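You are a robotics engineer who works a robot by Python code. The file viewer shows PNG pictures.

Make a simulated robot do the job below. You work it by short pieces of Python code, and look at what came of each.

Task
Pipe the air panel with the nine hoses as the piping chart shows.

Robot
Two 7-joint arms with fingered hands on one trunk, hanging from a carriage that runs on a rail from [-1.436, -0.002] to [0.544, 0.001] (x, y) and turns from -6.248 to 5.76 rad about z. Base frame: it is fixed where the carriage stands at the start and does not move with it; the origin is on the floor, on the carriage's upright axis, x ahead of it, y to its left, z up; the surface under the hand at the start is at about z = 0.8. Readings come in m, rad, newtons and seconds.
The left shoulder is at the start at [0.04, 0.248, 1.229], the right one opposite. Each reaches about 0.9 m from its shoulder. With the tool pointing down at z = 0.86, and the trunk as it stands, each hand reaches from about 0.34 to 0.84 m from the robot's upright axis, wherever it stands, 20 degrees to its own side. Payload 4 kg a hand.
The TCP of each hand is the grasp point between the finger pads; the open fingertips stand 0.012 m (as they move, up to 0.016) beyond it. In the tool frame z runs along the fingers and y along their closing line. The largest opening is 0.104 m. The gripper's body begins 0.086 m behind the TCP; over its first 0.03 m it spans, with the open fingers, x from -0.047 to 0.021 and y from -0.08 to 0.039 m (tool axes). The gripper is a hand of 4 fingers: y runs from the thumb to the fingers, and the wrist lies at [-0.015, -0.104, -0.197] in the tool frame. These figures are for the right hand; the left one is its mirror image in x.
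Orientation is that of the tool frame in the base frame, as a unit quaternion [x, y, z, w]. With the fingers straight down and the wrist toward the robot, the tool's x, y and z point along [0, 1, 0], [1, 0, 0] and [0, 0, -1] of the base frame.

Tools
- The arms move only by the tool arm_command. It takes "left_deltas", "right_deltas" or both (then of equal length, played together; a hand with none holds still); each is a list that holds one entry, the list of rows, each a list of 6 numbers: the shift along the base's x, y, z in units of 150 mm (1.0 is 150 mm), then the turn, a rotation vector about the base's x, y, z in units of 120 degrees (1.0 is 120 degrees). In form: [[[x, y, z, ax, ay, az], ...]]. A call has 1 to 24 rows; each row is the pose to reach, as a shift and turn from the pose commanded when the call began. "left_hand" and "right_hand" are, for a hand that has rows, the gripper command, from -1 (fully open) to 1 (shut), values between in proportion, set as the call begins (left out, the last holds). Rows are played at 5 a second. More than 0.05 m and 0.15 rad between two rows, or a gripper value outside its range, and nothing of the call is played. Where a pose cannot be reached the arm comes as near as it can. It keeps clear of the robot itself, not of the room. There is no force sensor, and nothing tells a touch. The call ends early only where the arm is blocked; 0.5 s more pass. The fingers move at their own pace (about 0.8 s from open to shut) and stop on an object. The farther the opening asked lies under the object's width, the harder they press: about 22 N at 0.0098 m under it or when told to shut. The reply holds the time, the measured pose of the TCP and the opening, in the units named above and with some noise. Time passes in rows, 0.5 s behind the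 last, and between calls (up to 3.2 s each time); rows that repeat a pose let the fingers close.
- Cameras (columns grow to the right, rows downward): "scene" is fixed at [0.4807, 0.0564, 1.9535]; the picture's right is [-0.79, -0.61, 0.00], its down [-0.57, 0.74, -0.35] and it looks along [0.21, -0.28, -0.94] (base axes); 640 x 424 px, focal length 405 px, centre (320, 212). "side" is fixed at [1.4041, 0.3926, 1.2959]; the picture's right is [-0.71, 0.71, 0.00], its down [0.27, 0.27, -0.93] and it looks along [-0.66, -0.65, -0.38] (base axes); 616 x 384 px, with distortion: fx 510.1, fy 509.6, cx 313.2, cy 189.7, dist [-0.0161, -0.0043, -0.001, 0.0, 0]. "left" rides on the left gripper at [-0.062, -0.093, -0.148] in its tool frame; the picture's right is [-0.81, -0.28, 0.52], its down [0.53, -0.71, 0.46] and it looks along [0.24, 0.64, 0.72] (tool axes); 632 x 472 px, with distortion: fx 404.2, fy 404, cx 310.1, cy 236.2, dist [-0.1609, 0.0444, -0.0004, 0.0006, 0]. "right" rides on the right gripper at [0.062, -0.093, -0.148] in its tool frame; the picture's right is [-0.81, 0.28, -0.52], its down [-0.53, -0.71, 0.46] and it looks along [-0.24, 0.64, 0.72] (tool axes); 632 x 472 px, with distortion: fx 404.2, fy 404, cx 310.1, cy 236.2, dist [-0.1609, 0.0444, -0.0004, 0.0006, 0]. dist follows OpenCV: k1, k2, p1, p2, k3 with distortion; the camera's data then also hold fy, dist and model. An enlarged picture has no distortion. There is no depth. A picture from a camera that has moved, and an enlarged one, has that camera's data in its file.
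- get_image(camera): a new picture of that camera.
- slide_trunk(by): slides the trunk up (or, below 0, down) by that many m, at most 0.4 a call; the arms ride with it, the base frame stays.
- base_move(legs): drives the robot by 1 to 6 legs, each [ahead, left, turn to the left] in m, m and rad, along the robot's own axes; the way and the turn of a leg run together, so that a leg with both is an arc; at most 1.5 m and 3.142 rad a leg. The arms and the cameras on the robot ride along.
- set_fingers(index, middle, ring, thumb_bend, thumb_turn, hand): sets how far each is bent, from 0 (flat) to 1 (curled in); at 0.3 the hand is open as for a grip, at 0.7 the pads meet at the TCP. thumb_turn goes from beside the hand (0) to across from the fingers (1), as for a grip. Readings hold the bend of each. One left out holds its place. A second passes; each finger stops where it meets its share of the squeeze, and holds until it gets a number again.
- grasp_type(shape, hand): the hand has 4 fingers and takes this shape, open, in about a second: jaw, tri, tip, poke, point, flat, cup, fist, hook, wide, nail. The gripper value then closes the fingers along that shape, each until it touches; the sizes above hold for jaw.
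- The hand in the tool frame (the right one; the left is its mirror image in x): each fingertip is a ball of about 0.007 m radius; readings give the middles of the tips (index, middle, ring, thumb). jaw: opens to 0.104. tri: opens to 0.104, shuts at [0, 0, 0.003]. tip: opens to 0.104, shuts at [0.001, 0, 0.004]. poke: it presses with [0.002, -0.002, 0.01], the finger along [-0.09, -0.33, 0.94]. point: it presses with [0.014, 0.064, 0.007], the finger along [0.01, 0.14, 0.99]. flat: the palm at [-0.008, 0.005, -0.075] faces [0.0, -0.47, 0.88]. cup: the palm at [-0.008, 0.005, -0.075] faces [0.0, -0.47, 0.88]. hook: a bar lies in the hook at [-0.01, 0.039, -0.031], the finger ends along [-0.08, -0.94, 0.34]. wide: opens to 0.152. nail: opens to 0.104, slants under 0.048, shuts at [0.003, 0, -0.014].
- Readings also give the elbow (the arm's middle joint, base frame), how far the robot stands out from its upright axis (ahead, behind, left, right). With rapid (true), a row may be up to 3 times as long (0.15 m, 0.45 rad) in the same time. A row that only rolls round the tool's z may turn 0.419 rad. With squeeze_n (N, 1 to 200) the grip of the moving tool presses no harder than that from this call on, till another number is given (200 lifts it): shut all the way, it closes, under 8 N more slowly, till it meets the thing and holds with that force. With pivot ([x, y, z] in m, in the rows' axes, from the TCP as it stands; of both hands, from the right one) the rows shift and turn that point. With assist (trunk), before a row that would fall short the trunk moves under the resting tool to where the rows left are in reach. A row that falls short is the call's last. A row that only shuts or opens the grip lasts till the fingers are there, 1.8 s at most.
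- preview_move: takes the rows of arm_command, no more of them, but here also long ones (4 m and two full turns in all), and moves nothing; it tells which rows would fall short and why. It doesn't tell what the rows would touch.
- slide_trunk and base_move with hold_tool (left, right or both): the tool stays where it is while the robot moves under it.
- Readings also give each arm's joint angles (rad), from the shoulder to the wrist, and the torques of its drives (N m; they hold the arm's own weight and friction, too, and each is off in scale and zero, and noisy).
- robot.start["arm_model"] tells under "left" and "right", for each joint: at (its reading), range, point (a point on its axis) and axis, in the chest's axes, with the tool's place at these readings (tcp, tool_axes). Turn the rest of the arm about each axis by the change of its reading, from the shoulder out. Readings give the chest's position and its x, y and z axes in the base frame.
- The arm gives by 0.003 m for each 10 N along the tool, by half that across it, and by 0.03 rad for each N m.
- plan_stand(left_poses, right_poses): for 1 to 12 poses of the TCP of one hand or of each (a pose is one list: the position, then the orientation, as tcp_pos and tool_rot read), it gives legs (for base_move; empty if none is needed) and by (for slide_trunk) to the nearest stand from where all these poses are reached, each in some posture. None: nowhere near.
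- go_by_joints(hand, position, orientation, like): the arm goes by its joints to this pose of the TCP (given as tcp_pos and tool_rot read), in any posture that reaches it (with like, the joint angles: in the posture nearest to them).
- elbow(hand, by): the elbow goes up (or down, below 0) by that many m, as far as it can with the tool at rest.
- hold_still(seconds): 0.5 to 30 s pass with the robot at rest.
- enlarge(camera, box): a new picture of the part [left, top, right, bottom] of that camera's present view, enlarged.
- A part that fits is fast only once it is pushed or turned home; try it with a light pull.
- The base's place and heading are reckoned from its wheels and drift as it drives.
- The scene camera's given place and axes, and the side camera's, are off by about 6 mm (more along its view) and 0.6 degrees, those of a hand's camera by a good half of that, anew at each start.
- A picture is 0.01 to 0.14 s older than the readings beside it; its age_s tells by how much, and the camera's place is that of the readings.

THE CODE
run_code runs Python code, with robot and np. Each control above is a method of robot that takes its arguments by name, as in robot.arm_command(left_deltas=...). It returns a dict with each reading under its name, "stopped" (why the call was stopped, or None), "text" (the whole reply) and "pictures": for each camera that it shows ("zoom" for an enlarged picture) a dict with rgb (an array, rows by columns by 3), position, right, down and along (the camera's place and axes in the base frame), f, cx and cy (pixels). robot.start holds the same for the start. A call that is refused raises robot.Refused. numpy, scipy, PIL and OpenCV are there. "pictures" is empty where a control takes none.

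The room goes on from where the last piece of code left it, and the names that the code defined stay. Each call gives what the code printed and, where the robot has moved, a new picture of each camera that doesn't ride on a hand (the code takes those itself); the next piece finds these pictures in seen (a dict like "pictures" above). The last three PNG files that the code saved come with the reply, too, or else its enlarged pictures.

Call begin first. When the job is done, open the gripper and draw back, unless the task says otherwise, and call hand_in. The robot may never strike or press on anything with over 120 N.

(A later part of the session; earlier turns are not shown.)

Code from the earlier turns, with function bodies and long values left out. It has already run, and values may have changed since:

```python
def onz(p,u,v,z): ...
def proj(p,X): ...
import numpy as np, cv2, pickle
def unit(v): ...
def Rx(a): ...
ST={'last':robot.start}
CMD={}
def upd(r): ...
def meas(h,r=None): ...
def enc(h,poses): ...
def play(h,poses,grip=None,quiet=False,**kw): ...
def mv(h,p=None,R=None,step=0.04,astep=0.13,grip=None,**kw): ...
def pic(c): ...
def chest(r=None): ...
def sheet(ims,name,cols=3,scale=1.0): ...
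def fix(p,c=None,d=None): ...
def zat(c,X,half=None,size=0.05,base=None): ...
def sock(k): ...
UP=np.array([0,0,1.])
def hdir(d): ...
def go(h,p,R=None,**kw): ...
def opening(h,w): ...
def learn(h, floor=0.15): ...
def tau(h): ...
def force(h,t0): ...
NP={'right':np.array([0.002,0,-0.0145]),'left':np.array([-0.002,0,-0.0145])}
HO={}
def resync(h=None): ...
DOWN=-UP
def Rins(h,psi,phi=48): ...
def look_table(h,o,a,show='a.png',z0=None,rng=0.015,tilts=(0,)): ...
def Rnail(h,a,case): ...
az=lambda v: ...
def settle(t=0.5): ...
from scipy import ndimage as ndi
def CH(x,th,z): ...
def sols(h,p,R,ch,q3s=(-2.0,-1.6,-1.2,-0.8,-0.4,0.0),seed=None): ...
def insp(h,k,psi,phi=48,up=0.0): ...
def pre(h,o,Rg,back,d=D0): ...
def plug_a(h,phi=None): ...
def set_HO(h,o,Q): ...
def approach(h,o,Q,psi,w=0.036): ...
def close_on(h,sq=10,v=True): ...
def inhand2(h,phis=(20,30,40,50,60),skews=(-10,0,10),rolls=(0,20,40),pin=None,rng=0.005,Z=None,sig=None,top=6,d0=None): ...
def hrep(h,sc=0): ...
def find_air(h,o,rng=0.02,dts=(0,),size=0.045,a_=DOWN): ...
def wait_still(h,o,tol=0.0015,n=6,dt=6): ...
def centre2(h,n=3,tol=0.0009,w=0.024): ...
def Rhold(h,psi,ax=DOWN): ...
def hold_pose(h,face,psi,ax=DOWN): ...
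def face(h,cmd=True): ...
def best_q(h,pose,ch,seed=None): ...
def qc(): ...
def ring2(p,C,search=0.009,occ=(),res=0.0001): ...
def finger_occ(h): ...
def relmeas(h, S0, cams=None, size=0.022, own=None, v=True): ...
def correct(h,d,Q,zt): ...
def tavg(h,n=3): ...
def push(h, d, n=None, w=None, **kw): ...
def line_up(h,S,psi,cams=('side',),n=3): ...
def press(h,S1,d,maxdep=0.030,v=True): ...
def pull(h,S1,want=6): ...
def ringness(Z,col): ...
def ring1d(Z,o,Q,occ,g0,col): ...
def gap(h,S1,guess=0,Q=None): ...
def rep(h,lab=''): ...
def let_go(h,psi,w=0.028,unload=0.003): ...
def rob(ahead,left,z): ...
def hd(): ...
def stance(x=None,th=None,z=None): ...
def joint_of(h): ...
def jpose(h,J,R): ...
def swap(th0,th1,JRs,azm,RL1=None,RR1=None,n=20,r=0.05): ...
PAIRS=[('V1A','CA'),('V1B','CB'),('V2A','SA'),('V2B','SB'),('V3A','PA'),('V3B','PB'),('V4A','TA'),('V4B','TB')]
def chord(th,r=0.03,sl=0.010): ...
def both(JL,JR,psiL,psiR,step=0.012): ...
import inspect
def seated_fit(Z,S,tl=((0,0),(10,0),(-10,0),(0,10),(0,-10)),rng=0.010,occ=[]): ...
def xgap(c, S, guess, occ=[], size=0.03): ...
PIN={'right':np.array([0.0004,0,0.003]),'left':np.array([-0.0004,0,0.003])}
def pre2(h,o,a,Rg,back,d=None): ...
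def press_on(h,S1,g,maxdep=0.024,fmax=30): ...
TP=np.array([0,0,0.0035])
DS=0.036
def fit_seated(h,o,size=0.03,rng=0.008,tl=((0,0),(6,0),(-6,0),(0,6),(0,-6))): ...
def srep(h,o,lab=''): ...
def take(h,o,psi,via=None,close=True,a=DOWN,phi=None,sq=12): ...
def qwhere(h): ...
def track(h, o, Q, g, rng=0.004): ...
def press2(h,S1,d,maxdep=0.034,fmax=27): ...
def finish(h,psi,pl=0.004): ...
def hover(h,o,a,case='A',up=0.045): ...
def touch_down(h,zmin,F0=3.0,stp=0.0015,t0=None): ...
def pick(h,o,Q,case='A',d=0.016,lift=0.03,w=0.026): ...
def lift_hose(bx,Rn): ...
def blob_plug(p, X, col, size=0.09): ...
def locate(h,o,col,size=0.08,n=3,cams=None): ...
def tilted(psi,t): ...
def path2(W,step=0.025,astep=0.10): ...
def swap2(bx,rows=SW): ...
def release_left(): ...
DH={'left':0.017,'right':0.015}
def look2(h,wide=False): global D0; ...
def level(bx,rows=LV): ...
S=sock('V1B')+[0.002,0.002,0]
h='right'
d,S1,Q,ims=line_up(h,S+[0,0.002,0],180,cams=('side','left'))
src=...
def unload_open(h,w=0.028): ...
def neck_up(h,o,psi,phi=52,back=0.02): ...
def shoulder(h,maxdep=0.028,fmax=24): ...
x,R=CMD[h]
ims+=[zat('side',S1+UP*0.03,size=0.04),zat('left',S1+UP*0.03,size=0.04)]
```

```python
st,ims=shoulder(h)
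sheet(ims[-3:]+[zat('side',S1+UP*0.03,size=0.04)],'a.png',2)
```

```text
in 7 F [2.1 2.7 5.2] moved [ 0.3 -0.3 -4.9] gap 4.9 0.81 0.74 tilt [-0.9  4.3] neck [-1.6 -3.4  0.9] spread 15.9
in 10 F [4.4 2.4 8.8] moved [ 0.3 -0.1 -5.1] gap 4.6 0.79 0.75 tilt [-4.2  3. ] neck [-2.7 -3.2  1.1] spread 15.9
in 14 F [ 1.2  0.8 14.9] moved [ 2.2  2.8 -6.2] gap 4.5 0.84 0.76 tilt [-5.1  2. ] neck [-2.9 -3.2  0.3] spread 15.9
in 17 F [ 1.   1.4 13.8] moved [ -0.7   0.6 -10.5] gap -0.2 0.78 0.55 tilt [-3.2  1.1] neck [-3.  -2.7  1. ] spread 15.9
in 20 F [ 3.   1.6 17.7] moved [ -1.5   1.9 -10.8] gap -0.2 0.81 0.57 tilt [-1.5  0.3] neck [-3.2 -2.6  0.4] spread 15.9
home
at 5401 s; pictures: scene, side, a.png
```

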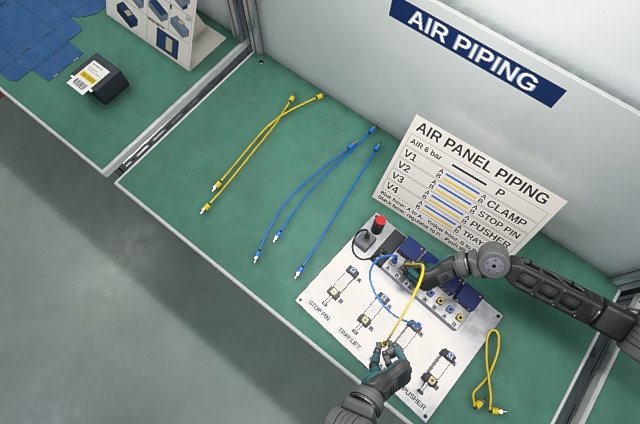

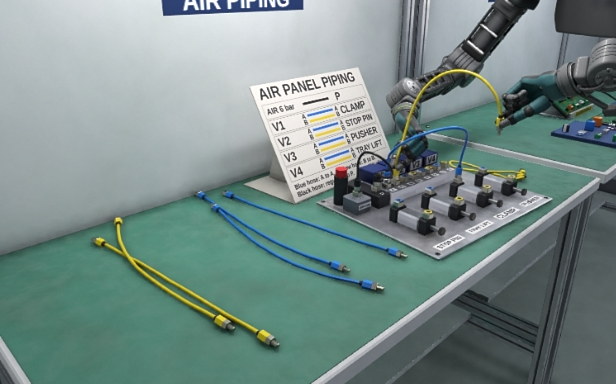

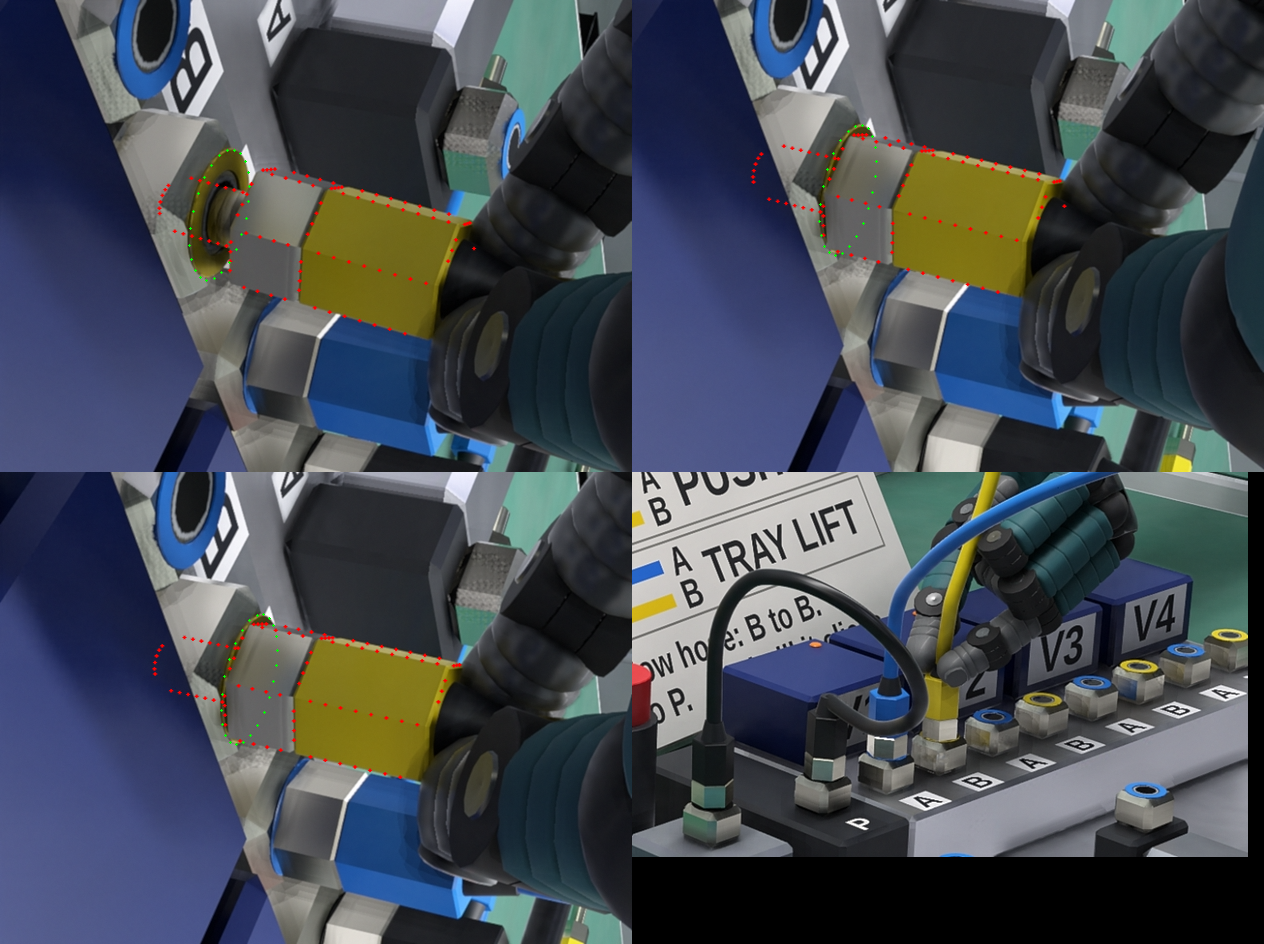

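```python
ok,ims=finish(h,180); x,R=CMD['right']; go('right',[0.345,-0.29,0.985],Rins('right',185,45),step=0.015); print(qwhere('right')[:1])
h='left'; D0=DH[h]; S=sock('CB')+[0.003,0.001,0]
im=look2(h)
print(best_q(h,hold_pose(h,S,135),chest(),ST['last']['left_joint angles']))
r=go(h,*hold_pose(h,S+UP*0.045,135),step=0.012,astep=0.06); settle(0.5); learn(h); print(r['left_joint angles'],qwhere('left')[:1])
sheet(ims[-1:]+[look2(h),zat('side',[0.38,-0.18,0.96],size=0.15),pic('right')],'a.png',2)
```

```text
pull F [-1.8 -2.  -1.7] gap -0.2 0.81 0.65 tilt [-0.8 -0.8]
free gap 0.6 0.82 0.71 tilt [2.4 0.7]
[(0.015, [-0.115, -0.485, 1.105], 0.06, 2)]
left pinch pt [-1.4 -0.7  4.4] tip [-25.   -3.   21.2] phi 54.5 skew -4.4 roll(30=flat) 32 score 0.78
([0.33, 0.74, -1.1, 1.85, 1.42, -0.33, -1.97], np.float64(0.0001), 0.66, 0.086)
[0.344, 0.784, -1.051, 1.983, 1.253, -0.386, -1.744] [(0.129, [0.279, 0.072, 0.949], 0.025, 6)]
left pinch pt [-1.3 -0.5  4.8] tip [-24.7  -2.8  21.8] phi 53.9 skew -4.4 roll(30=flat) 32 score 0.78
at 5415 s; pictures: scene, side, a.png
```

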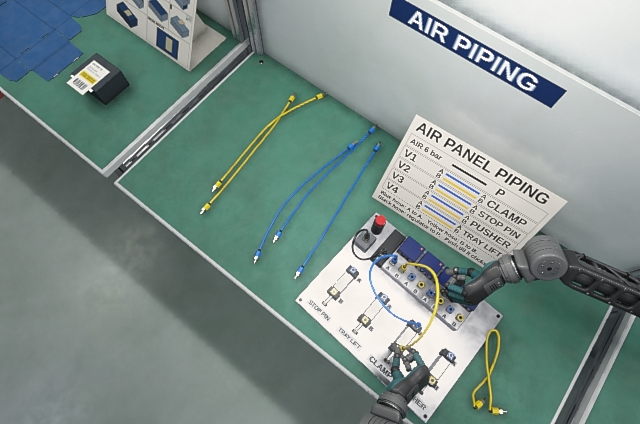

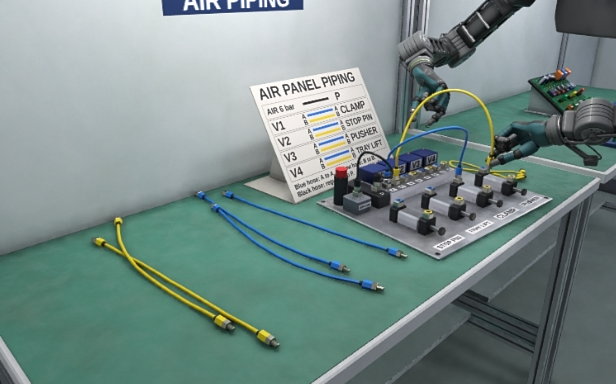

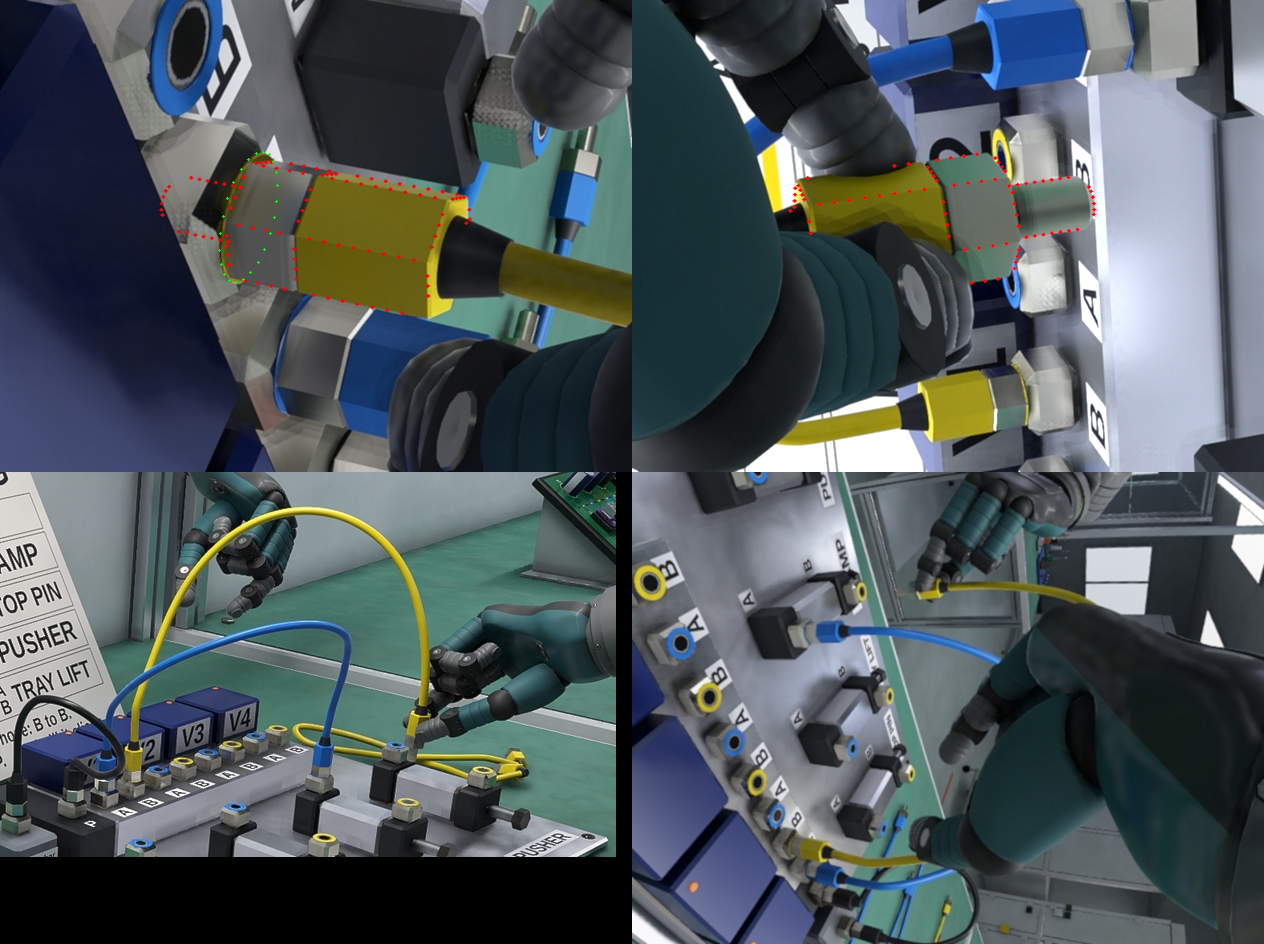

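```python
d,S1,Q,ims=line_up(h,S,135,cams=('side','right')); print(S1-sock('CB')); out=ims
if np.hypot(*d[:2])<0.001 and d[2]<0.005:
    st,im2=press2(h,S1,d); out=ims+im2[-3:]
sheet(out,'a.png',3)
```

```text
left pinch pt [-1.9 -0.5  5.1] tip [-25.3  -1.   22.2] phi 53.9 skew -0.9 roll(30=flat) 33 score 0.8
 own d [-0.2 -1.9  7.9] ring 0.98 0.979 tilt [-2.1 -3. ]
  side d [-2.4 -3.4  7.5] ring 0.71 plug 0.71 
  right d [-0.9 -4.5  9.9] ring 1.0 plug 0.79 
 fused d [-0.  -2.1  8.1] n 3
left pinch pt [-1.6 -0.6  4.8] tip [-24.8  -1.7  22.1] phi 53.4 skew -2.1 roll(30=flat) 33 score 0.76
 own d [-0.2  1.5  4.2] ring 0.99 0.984 tilt [1.1 0.1]
  side d [-0.4 -1.4  3.5] ring 0.68 plug 0.8 
  right d [ 0.1 -2.4  4.9] ring 0.85 plug 0.68 
 fused d [ 0.6 -0.7  3.7] n 3
left pinch pt [-1.3 -0.3  5.3] tip [-24.2  -0.9  23.1] phi 52.1 skew -1.3 roll(30=flat) 33 score 0.75
 own d [-1.3  1.4  3.9] ring 0.98 0.97 tilt [ 0.2 -1.1]
  side d [-3.  -1.4  2.4] ring 0.67 plug 0.74 
  right d [-1.2 -2.1  4.3] ring 0.82 plug 0.71 
 fused d [-0.6 -0.3  3.2] n 3
left pinch pt [-1.6 -0.5  4.9] tip [-23.2  -0.   24.3] phi 48.2 skew 1.0 roll(30=flat) 32 score 0.75
 own d [0.2 0.3 3.3] ring 0.95 0.968 tilt [ 1.5 -4.4]
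  side d [-1.6 -1.8  1.9] ring 0.62 plug 0.38 
  right d [-0.7 -2.8  3.9] ring 0.82 plug 0.69 
 fused d [ 0.4 -0.7  2.7] n 3
[-0.001   0.0059  0.    ]
in 5 F [-2.   1.   3.8] moved [ 0.1 -0.2 -4.5] gap 9.0 0.63 0.56 tilt [-0.3 -0.6] slip -1.3
in 9 F [-3.5  3.7  9.7] moved [-2.  -0.1 -8.3] gap 6.3 0.76 0.54 tilt [1.3 0.3] slip -1.2
in 13 F [-6.7  6.9 15.4] moved [ 0.6 -2.1 -9.6] gap 5.6 0.77 0.51 tilt [-2.   0.8] slip -1.6
in 17 F [-9.6  8.9 22.6] moved [ -0.8  -0.4 -11.4] gap 4.4 0.77 0.49 tilt [-0.3 -2.6] slip -2.1
in 21 F [-9.7  7.3 22.6] moved [ -0.5  -0.6 -15.5] gap 0.3 0.69 0.52 tilt [ 0.9 -4.5] slip -3.1
in 24 F [-10.7   9.1  25.4] moved [ -0.6  -1.6 -18.1] gap -0.3 0.77 0.52 tilt [-0.  -1.3] slip -4.1
home
at 5430 s; pictures: scene, side, a.png
```

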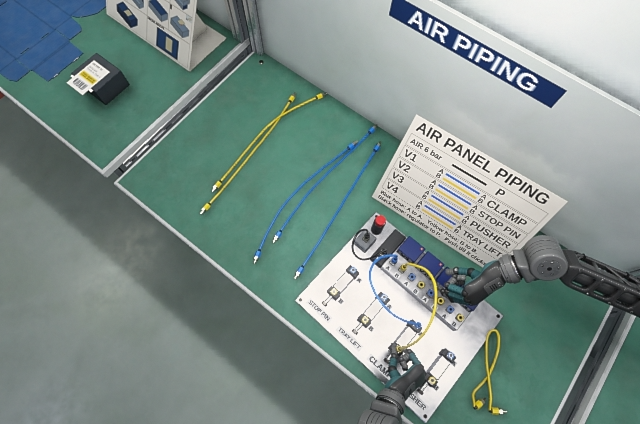

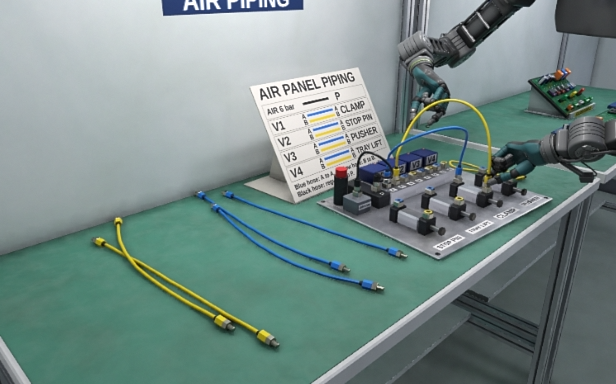

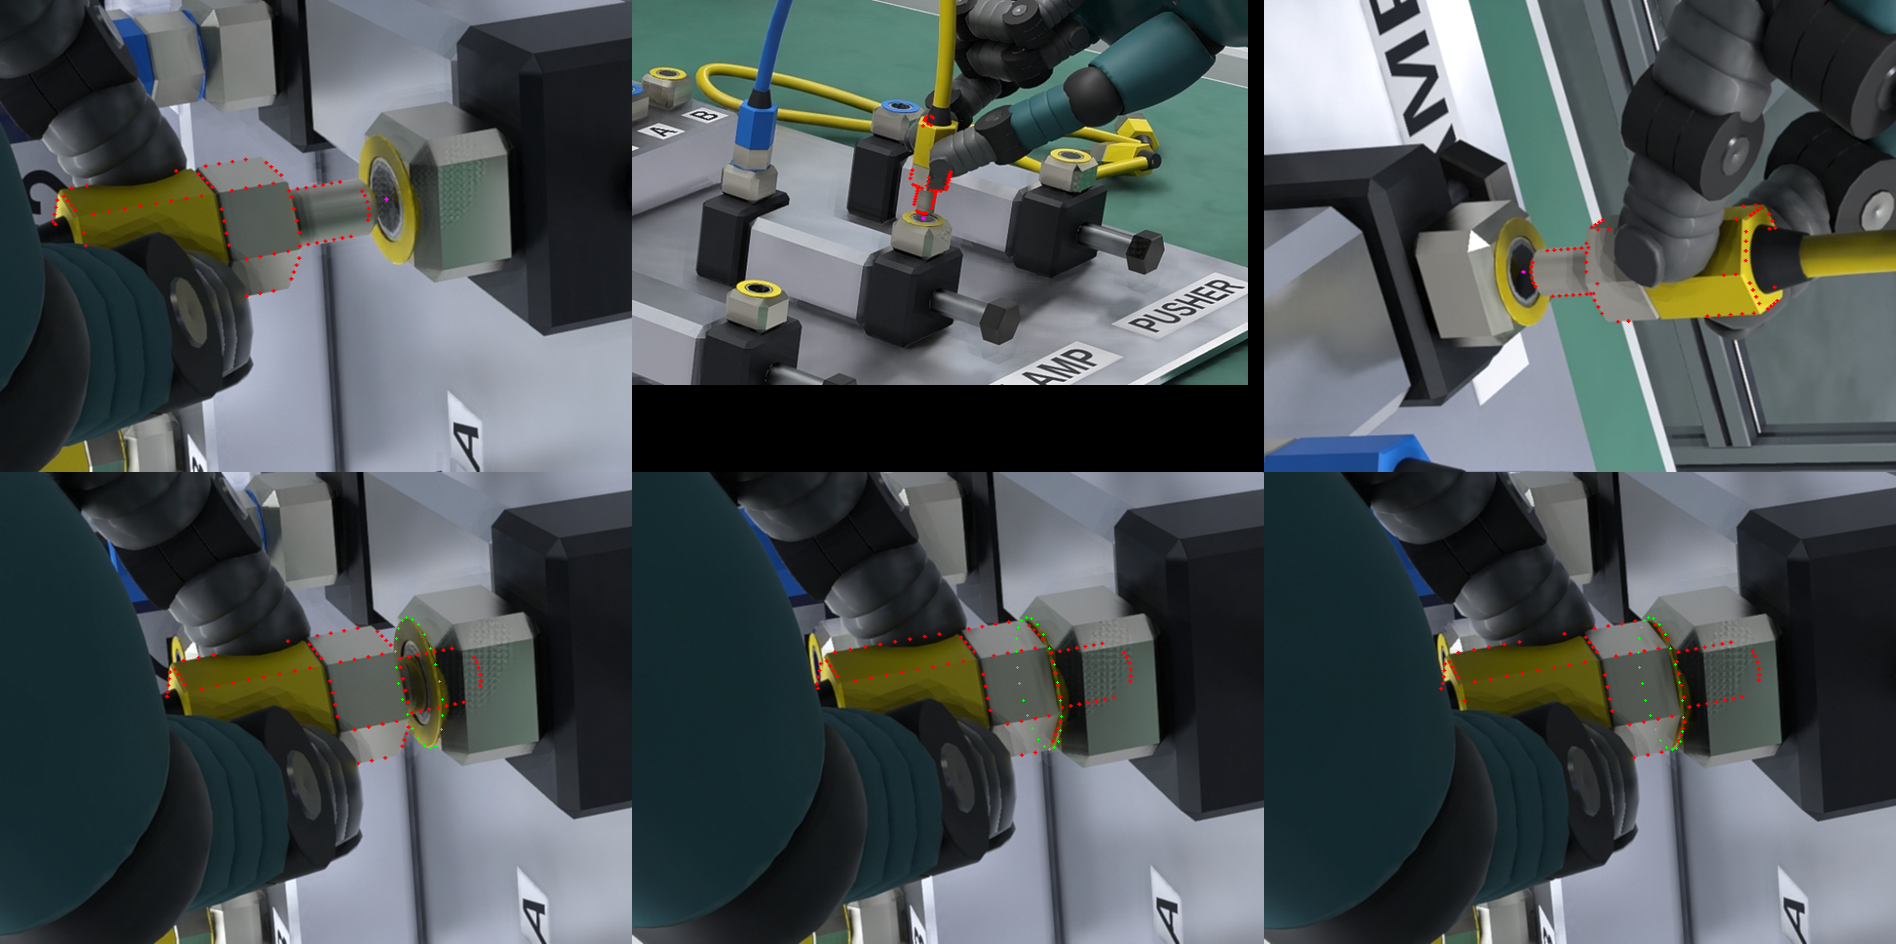

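```python
ok,ims=finish(h,135,pl=0.003); print(ok)
x,R=CMD['left']; go('left',[0.33,0.04,1.08],Rins('left',135,48),step=0.02)
out=[zat('side',[0.38,-0.2,0.96],size=0.17),zat('scene',[0.38,-0.2,0.95],size=0.17),fix(pic('left'),'left')]
sheet(ims[-1:]+out,'a.png',2)
```

```text
pull F [ 0.5  1.5 -0.1] gap -0.2 0.83 0.56 tilt [ 0.6 -1. ]
free gap -0.4 0.79 0.62 tilt [ 0.5 -0.1]
True
at 5440 s; pictures: scene, side, a.png
```

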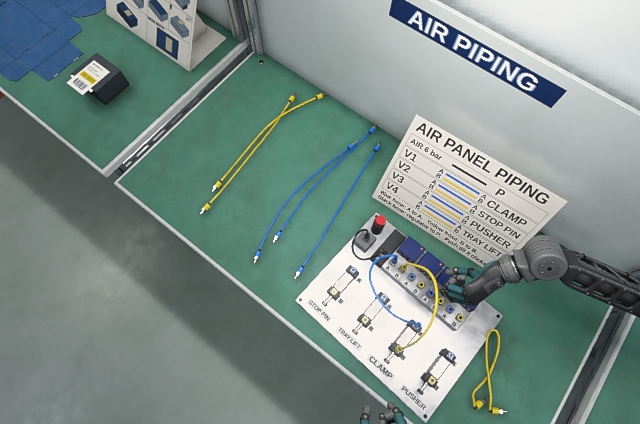

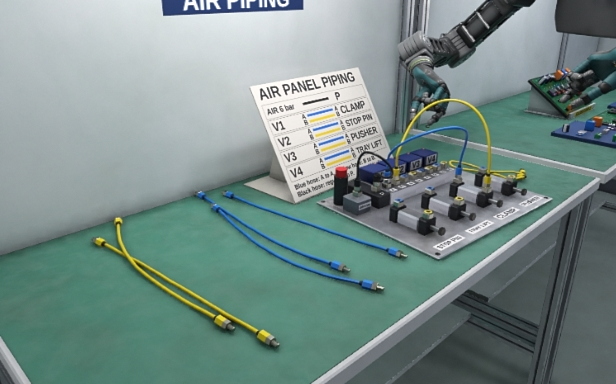

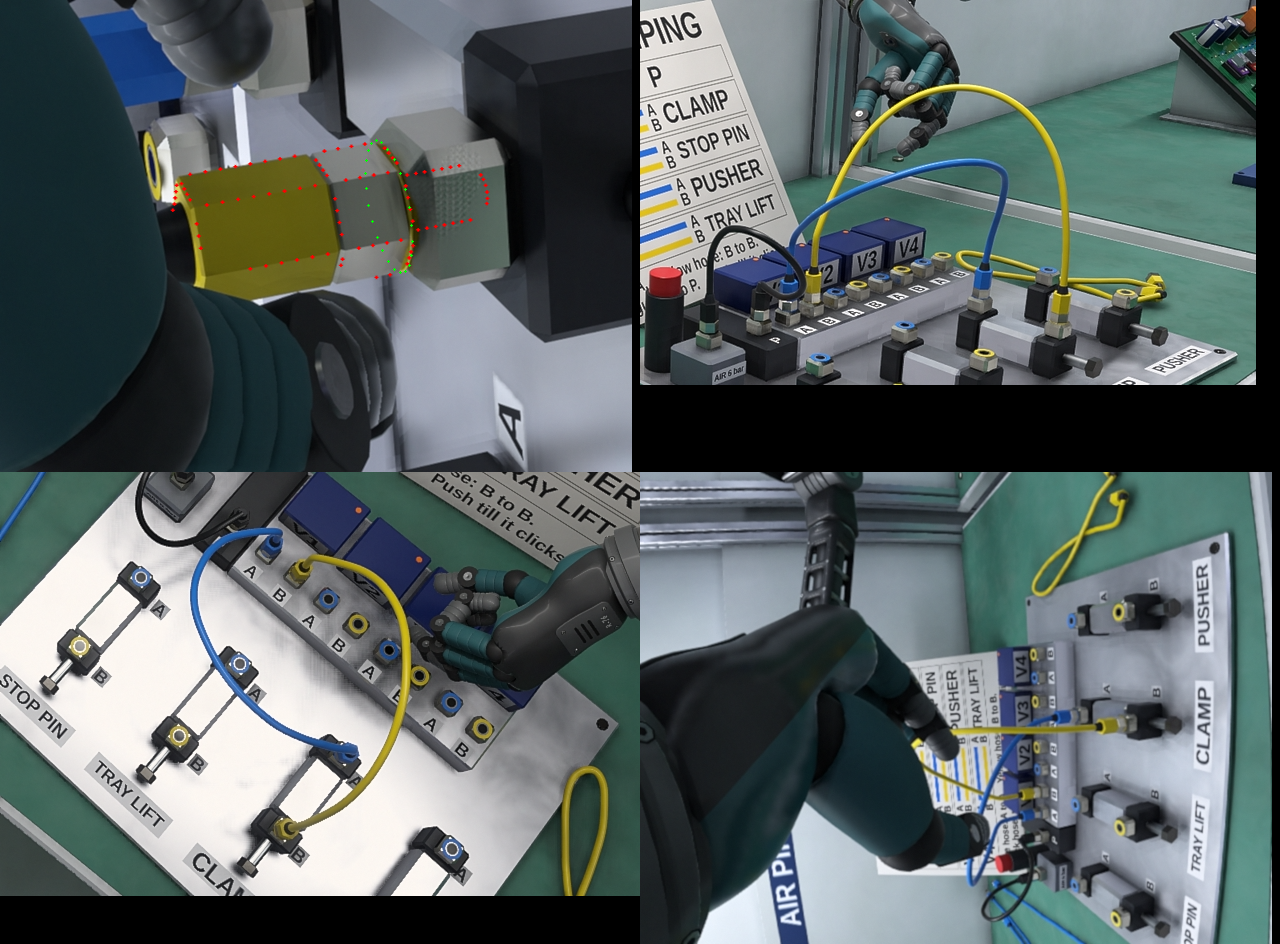

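```python
def cmask(p,col):
    im=p['rgb'].astype(float); r_,g_,b_=im[...,0],im[...,1],im[...,2]
    return ((r_>1.5*b_+12)&(g_>1.4*b_+12)&(r_>0.85*g_)) if col=='B' else ((b_>1.7*r_+15)&(b_>1.2*g_)&(b_>95)&(g_>45))
def carve(views=None,res=0.003,name='a.png'):
    views=views or [zat('side',[0.40,-0.2,0.97],size=0.21),zat('scene',[0.40,-0.2,0.97],size=0.24)]
    G=np.stack(np.meshgrid(np.arange(0.12,0.68,res),np.arange(-0.40,0.03,res),np.arange(0.885,1.15,res),indexing='ij'),-1).reshape(-1,3); out={}
    for col in 'AB':
        P=G
        for p in views:
            m=ndi.binary_dilation(cmask(p,col),iterations=1); uv=np.round(proj(p,P)).astype(int); k=(uv[:,0]>=0)&(uv[:,1]>=0)&(uv[:,0]<m.shape[1])&(uv[:,1]<m.shape[0]); P,uv=P[k],uv[k]; P=P[m[uv[:,1],uv[:,0]]]
        out[col]=P
    sc=1500; top=np.full((int(0.43*sc),int(0.56*sc),3),255,np.uint8); fr=np.full((int(0.30*sc),int(0.56*sc),3),255,np.uint8)
    T=lambda p:(int((p[0]-0.12)*sc),int((0.03-p[1])*sc)); Fv=lambda p:(int((p[0]-0.12)*sc),int((1.15-p[2])*sc))
    for x_ in np.arange(0.15,0.68,0.05):
        for im in (top,fr): cv2.line(im,(int((x_-0.12)*sc),0),(int((x_-0.12)*sc),999),(225,225,225)); cv2.putText(im,'%.2f'%x_,(int((x_-0.12)*sc),12),0,0.4,(0,0,0))
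    for y_ in np.arange(-0.35,0.03,0.05): cv2.line(top,(0,int((0.03-y_)*sc)),(999,int((0.03-y_)*sc)),(225,225,225)); cv2.putText(top,'%.2f'%y_,(0,int((0.03-y_)*sc)),0,0.4,(0,0,0))
    for z_ in np.arange(0.9,1.15,0.05): cv2.line(fr,(0,int((1.15-z_)*sc)),(999,int((1.15-z_)*sc)),(225,225,225)); cv2.putText(fr,'%.2f'%z_,(0,int((1.15-z_)*sc)),0,0.4,(0,0,0))
    for col,c in (('A',np.array([60,120,255])),('B',np.array([240,200,0]))):
        for p in out[col][np.argsort(out[col][:,2])]:
            k=1-0.75*np.clip((p[2]-0.885)/0.2,0,1); cv2.circle(top,T(p),2,tuple(map(int,c*k)),-1); cv2.circle(fr,Fv(p),2,tuple(map(int,c)),-1)
    for k in [a for pr in PAIRS for a in pr]+['P','REG']:
        cv2.circle(top,T(sock(k)),9,(255,0,0),1); cv2.putText(top,k,(T(sock(k))[0]-14,T(sock(k))[1]+24),0,0.4,(255,0,0)); cv2.circle(fr,Fv(sock(k)+UP*0.005),4,(255,0,0),1)
    ST['arch']=out; return top,fr
top,fr=carve(); sheet([top,fr],'a.png',2)
```

```text
at 5440 s; pictures: a.png
```

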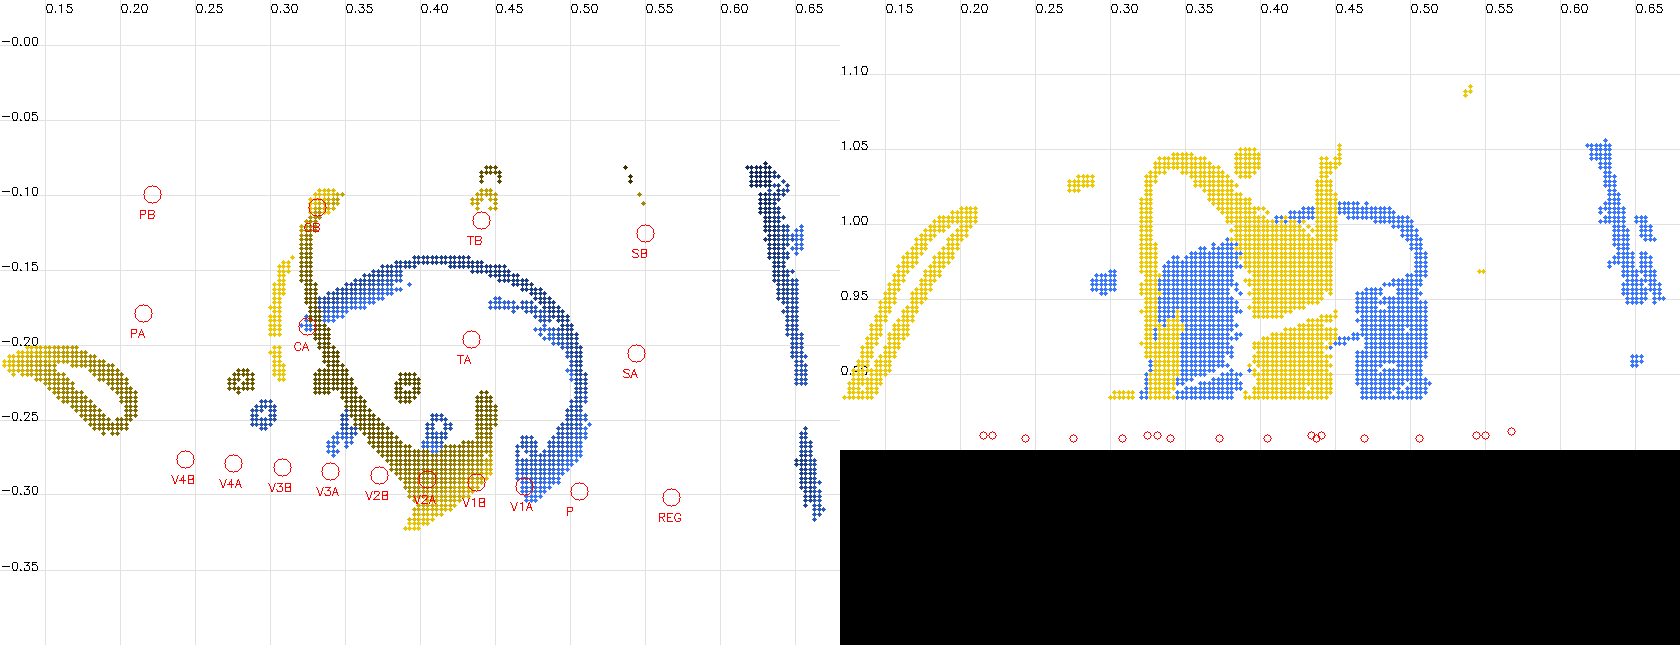

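```python
x,R=CMD['right']; mv('right',x+[0,-0.025,0.0],step=0.012); r=upd(robot.elbow(hand='right',by=-0.03)); resync('right')
stance(0.22,-14,1.46)
r=go('right',[0.58,-0.33,1.27],Rins('right',182,48),step=0.035); print(r['right_joint angles'],r['right_elbow'],qc())
upd(robot.grasp_type(shape='nail',hand='left'))
stance(None,-20,1.35)
Z2=zat('side',[0.72,-0.12,0.8],size=0.10); sheet([Z2],'a.png',1)
for bx,th in ((0.22,-20),(0.15,-20)):
    print(best_q('left',(np.array([0.667,-0.124,0.80]),Rnail('left',hdir(93),'A')),CH(bx,th,1.35),[0.346,0.197,-0.771,1.531,-0.209,-1.367,1.155]))
```

```text
stance [0.2152, -0.0011, -0.261] 1.4594999999999998 [0.462, 0.134]
[-0.077, 0.843, 0.204, 2.342, 1.555, -1.229, -1.581] [0.1388, -0.4919, 1.2455] [0.463, 0.104]
stance [0.2106, -0.001, -0.349] 1.3504999999999998 [0.35, 0.1]
([0.21, 0.14, -0.88, 1.52, -0.38, -1.36, 1.33], np.float64(0.0), 0.54, 0.045)
([0.33, 0.12, -0.82, 1.36, -0.29, -1.27, 1.27], np.float64(0.0001), 0.52, 0.045)
at 5454 s; pictures: scene, side, a.png
```

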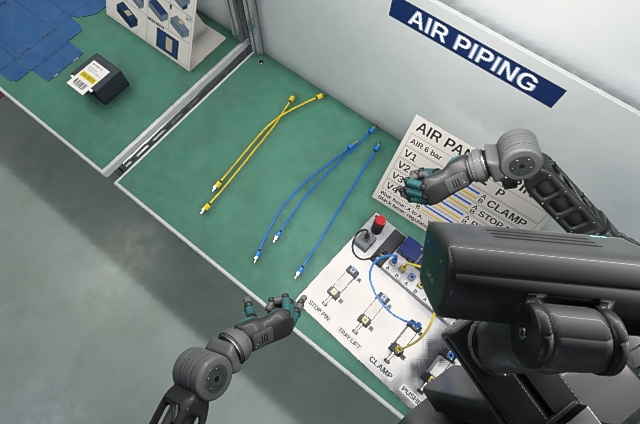

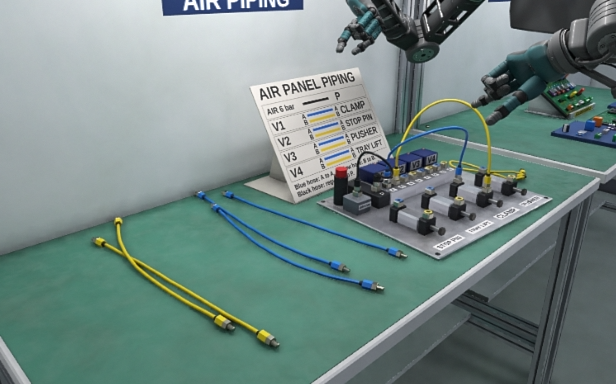

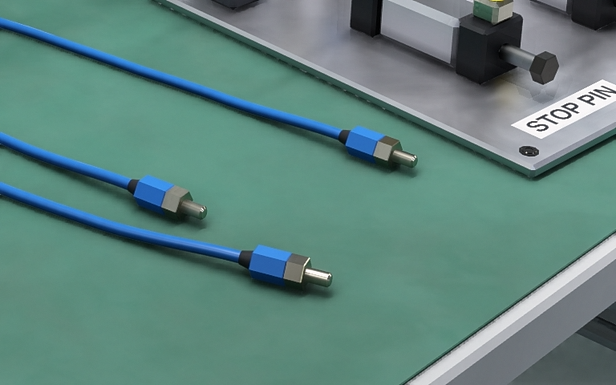

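```python
ST['col']='A'; h='left'
o=onz(Z2,394,155,0.807); a=unit((o-onz(Z2,340,136,0.806))*[1,1,0]); print(o,az(a))
x,R=CMD[h]; go(h,[0.68,-0.02,1.02],Rnail(h,a,'A'),step=0.035,astep=0.14,grip=opening(h,0.04))
Rn=Rnail(h,a,'A'); g=o-a*0.016-Rn@NP[h]; g[2]=0.806-0.0145+0.04
r=go(h,g+[0.01,0.02,0.05],Rn,step=0.03); r=go(h,g,Rn,step=0.015); learn(h); settle(0.6); learn(h); print(r['left_joint angles'],qwhere('left')[:2])
o1,Q1,s,im=look_table(h,o,a,z0=0.807,show=None); out=[im,zat('scene',[0.58,-0.17,0.9],size=0.15)]
if s>0.7:
    pick(h,o1,Q1); out+=[zat('left',o1+UP*0.03,size=0.04),zat('side',o1+UP*0.06,size=0.15)]
sheet(out,'a.png',2)
```

```text
[ 0.6691 -0.1041  0.807 ] 93.7
NOT MOVED left hand would fall short: row 4, 5 (row 4: joint 4 at its end (1 is at the shoulder); short by 0.008 m and 0.262 rad; another posture of the arm reaches the last pose; with assist the robot looks for a place from which the rows are in reach)
left fingertips at the last pose, as now bent (base frame): [[0.738, -0.016, 1.018], [0.675, -0.011, 1.067], [0.671, 0.005, 1.075], [0.621, -0.024, 1.018]]
[0.202, 0.15, -0.846, 1.607, -0.368, -1.431, 1.283] [(0.075, [0.617, -0.108, 0.97], 0.04, 7), (0.096, [0.579, -0.184, 0.978], 0.025, 6)]
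plug [ 0.6649 -0.1065  0.8066] moved [-4.2 -2.4 -0.4] axis [-0.1   0.99  0.02] corner tilt 0 score 0.79
pick F [-3.1  3.1  5.5] dz 3.7 opening 0.0098 0.0072
at 5470 s; pictures: scene, side, a.png
```

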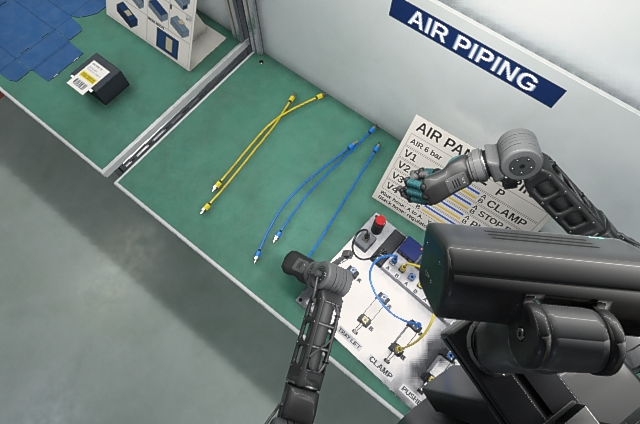

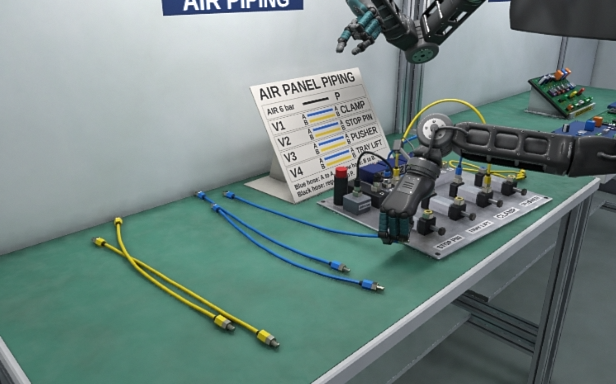

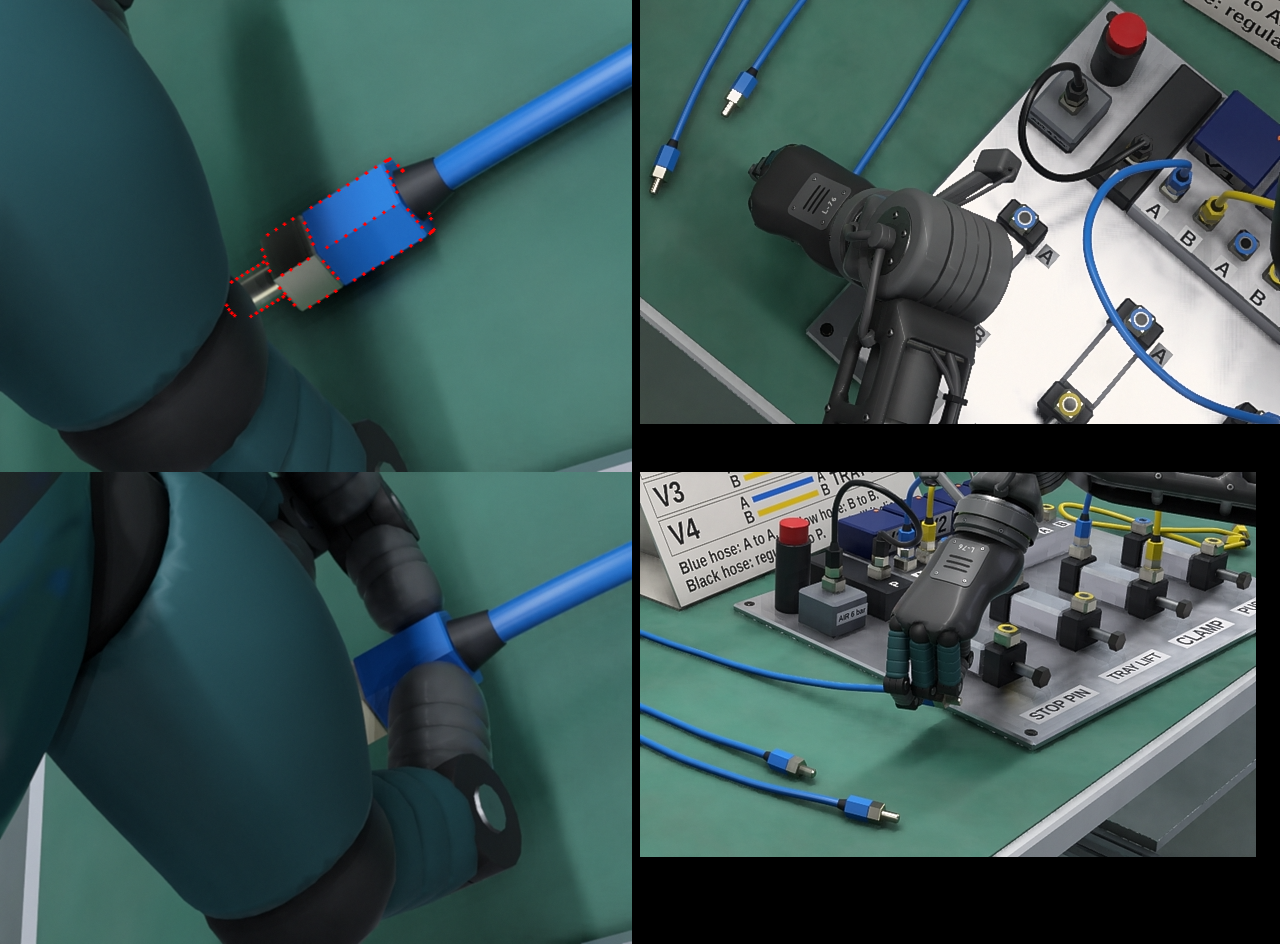

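```python
def G(h,p,R=None,**kw):
    r=go(h,p,R,**kw)
    if r is None or r['bad']: raise RuntimeError('move of '+h+' failed')
    return r
def lift_hose(X,Rn,y=-0.26):
    for p,k,st in (([X,-0.21,1.06],0.3,0.025),([X,y-0.01,1.22],0.7,0.02),([X,y-0.005,1.30],0.9,0.008),([X,y,1.365],1,0.008)):
        r=G('left',p,Rn@Rx(-35*k),step=st)
    print(r['left_joint angles'],r['left_opening'],qc())
mv('left',CMD['left'][0]+[0.01,0,0.04],step=0.012)
stance(None,None,1.45); print(CMD['left'][0],CMD['right'][0])
lift_hose(0.745,Rnail('left',hdir(95),'A'),y=-0.27)
stance(0.32,-14); print(CMD['left'][0])
G('left',[0.87,-0.24,1.365],Rnail('left',hdir(95),'A')@Rx(-35),step=0.006)
r=G('right',[0.67,-0.35,1.16],Rins('right',182,48),step=0.03,grip=opening('right',0.05)); settle(3)
o=joint_of('left')+[0.01,-0.04,-0.46]; o2,ims=locate('right',o,'A',0.075); print(o,o2); sheet(ims,'a.png',2)
```

```text
stance [0.2106, -0.001, -0.349] 1.4495 [0.209, 0.111]
[ 0.6765 -0.122   0.9646] [ 0.548  -0.3608  1.2625]
[1.573, -0.028, -1.534, 1.508, 0.335, -1.965, 1.669] 0.007 [0.285, 0.113]
stance [0.32, 0.0022, -0.242] 1.4545 [0.327, 0.104]
[ 0.8815 -0.2104  1.3665]
  [ 0.868  -0.3123  0.9362] [0.0135, 0.0135]
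  [ 0.9107 -0.3448  0.9413] [0.0097, 0.0097]
  [ 0.9051 -0.3487  0.9454] [0.0023, 0.0023]
[ 0.8747 -0.2995  0.915 ] [ 0.9079 -0.3468  0.9254]
at 5495 s; pictures: scene, side, a.png
```

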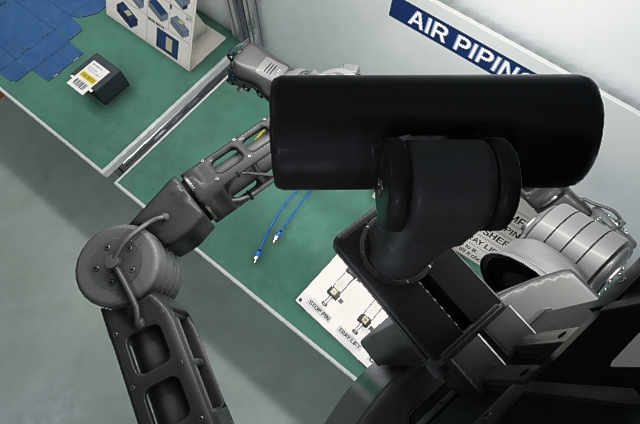

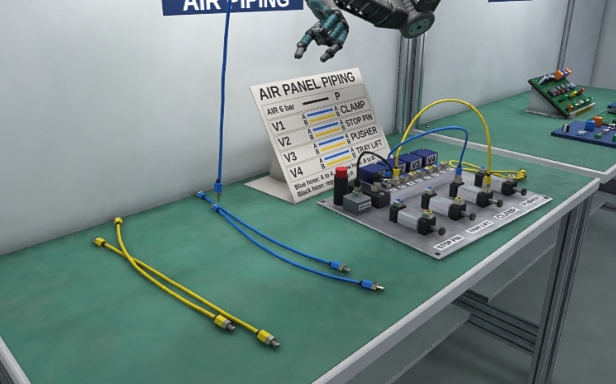

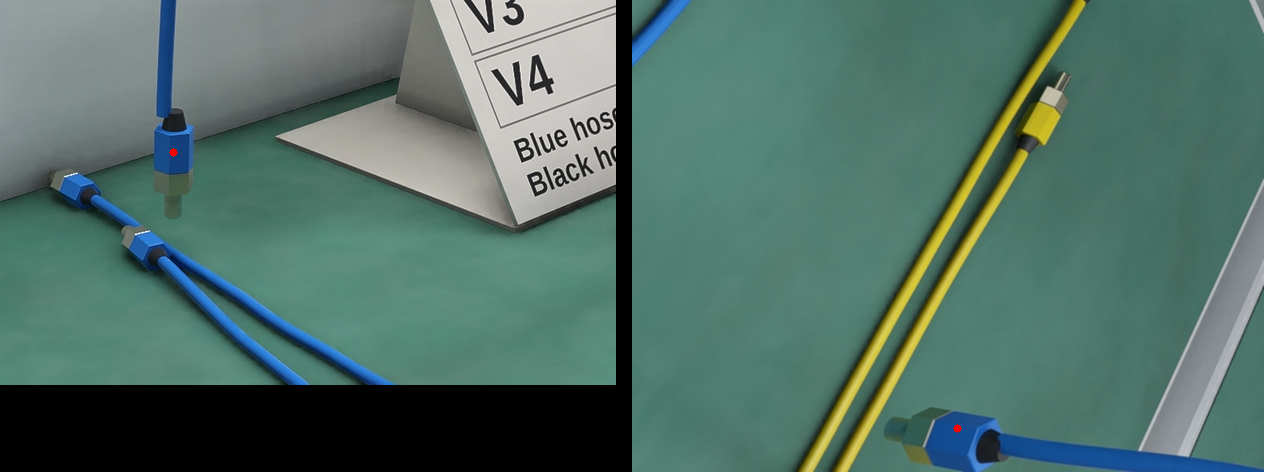

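```python
PIN['right']=np.array([0,0,0.0036]); DH={'left':0.018,'right':0.018}; D0=0.018
settle(8); o2,ims=locate('right',np.array([0.888,-0.33,0.925]),'A',0.06,n=2)
ok,out=take('right',o2,180,via=[-0.03,-0.02,0.08],phi=48,sq=200); print(ok,ST['last']['right_joint angles'])
sheet(out+[zat('side',o2,size=0.1)],'a.png',2)
```

```text
[ 0.8816 -0.3304  0.9399] [0.0003, 0.0003]
  [ 0.8814 -0.3305  0.9397] [0.0003, 0.0003]
[0.171, 0.447, -0.253, 1.457, 1.374, -0.963, -2.253] [0.314, 0.108]
air [ 0.8811 -0.3309  0.9251] moved [-0.4 -0.5  3.3] [-0.02  0.   -1.  ] score 0.78 corner az 39
spread [0.5 0.3 0.1]
psi 161 o [ 0.8815 -0.3307  0.9252] [ 0.04  0.03 -1.  ]
right pinch pt [-3.3  1.   7.7] tip [19.7  0.2 27. ] phi 50.0 skew -1.5 roll(30=flat) 31 score 0.84
right pinch pt [ 0.1 -1.1  3.4] tip [23.1 -2.  22.5] phi 50.3 skew -1.7 roll(30=flat) 31 score 0.84
opening 0.0111 [[0.0028, 0.0112, 0.0033], [-0.0082, -0.0026, -0.057], [-0.0249, -0.0039, -0.0653], [0.0003, -0.0106, 0.002]]
right pinch pt [ 1.2 -2.7  2.7] tip [24.5 -6.1 21.3] phi 51.4 skew -6.6 roll(30=flat) 29 score 0.81
True [0.176, 0.271, -0.243, 1.339, 1.112, -0.618, -2.037]
at 5524 s; pictures: scene, side, a.png
```

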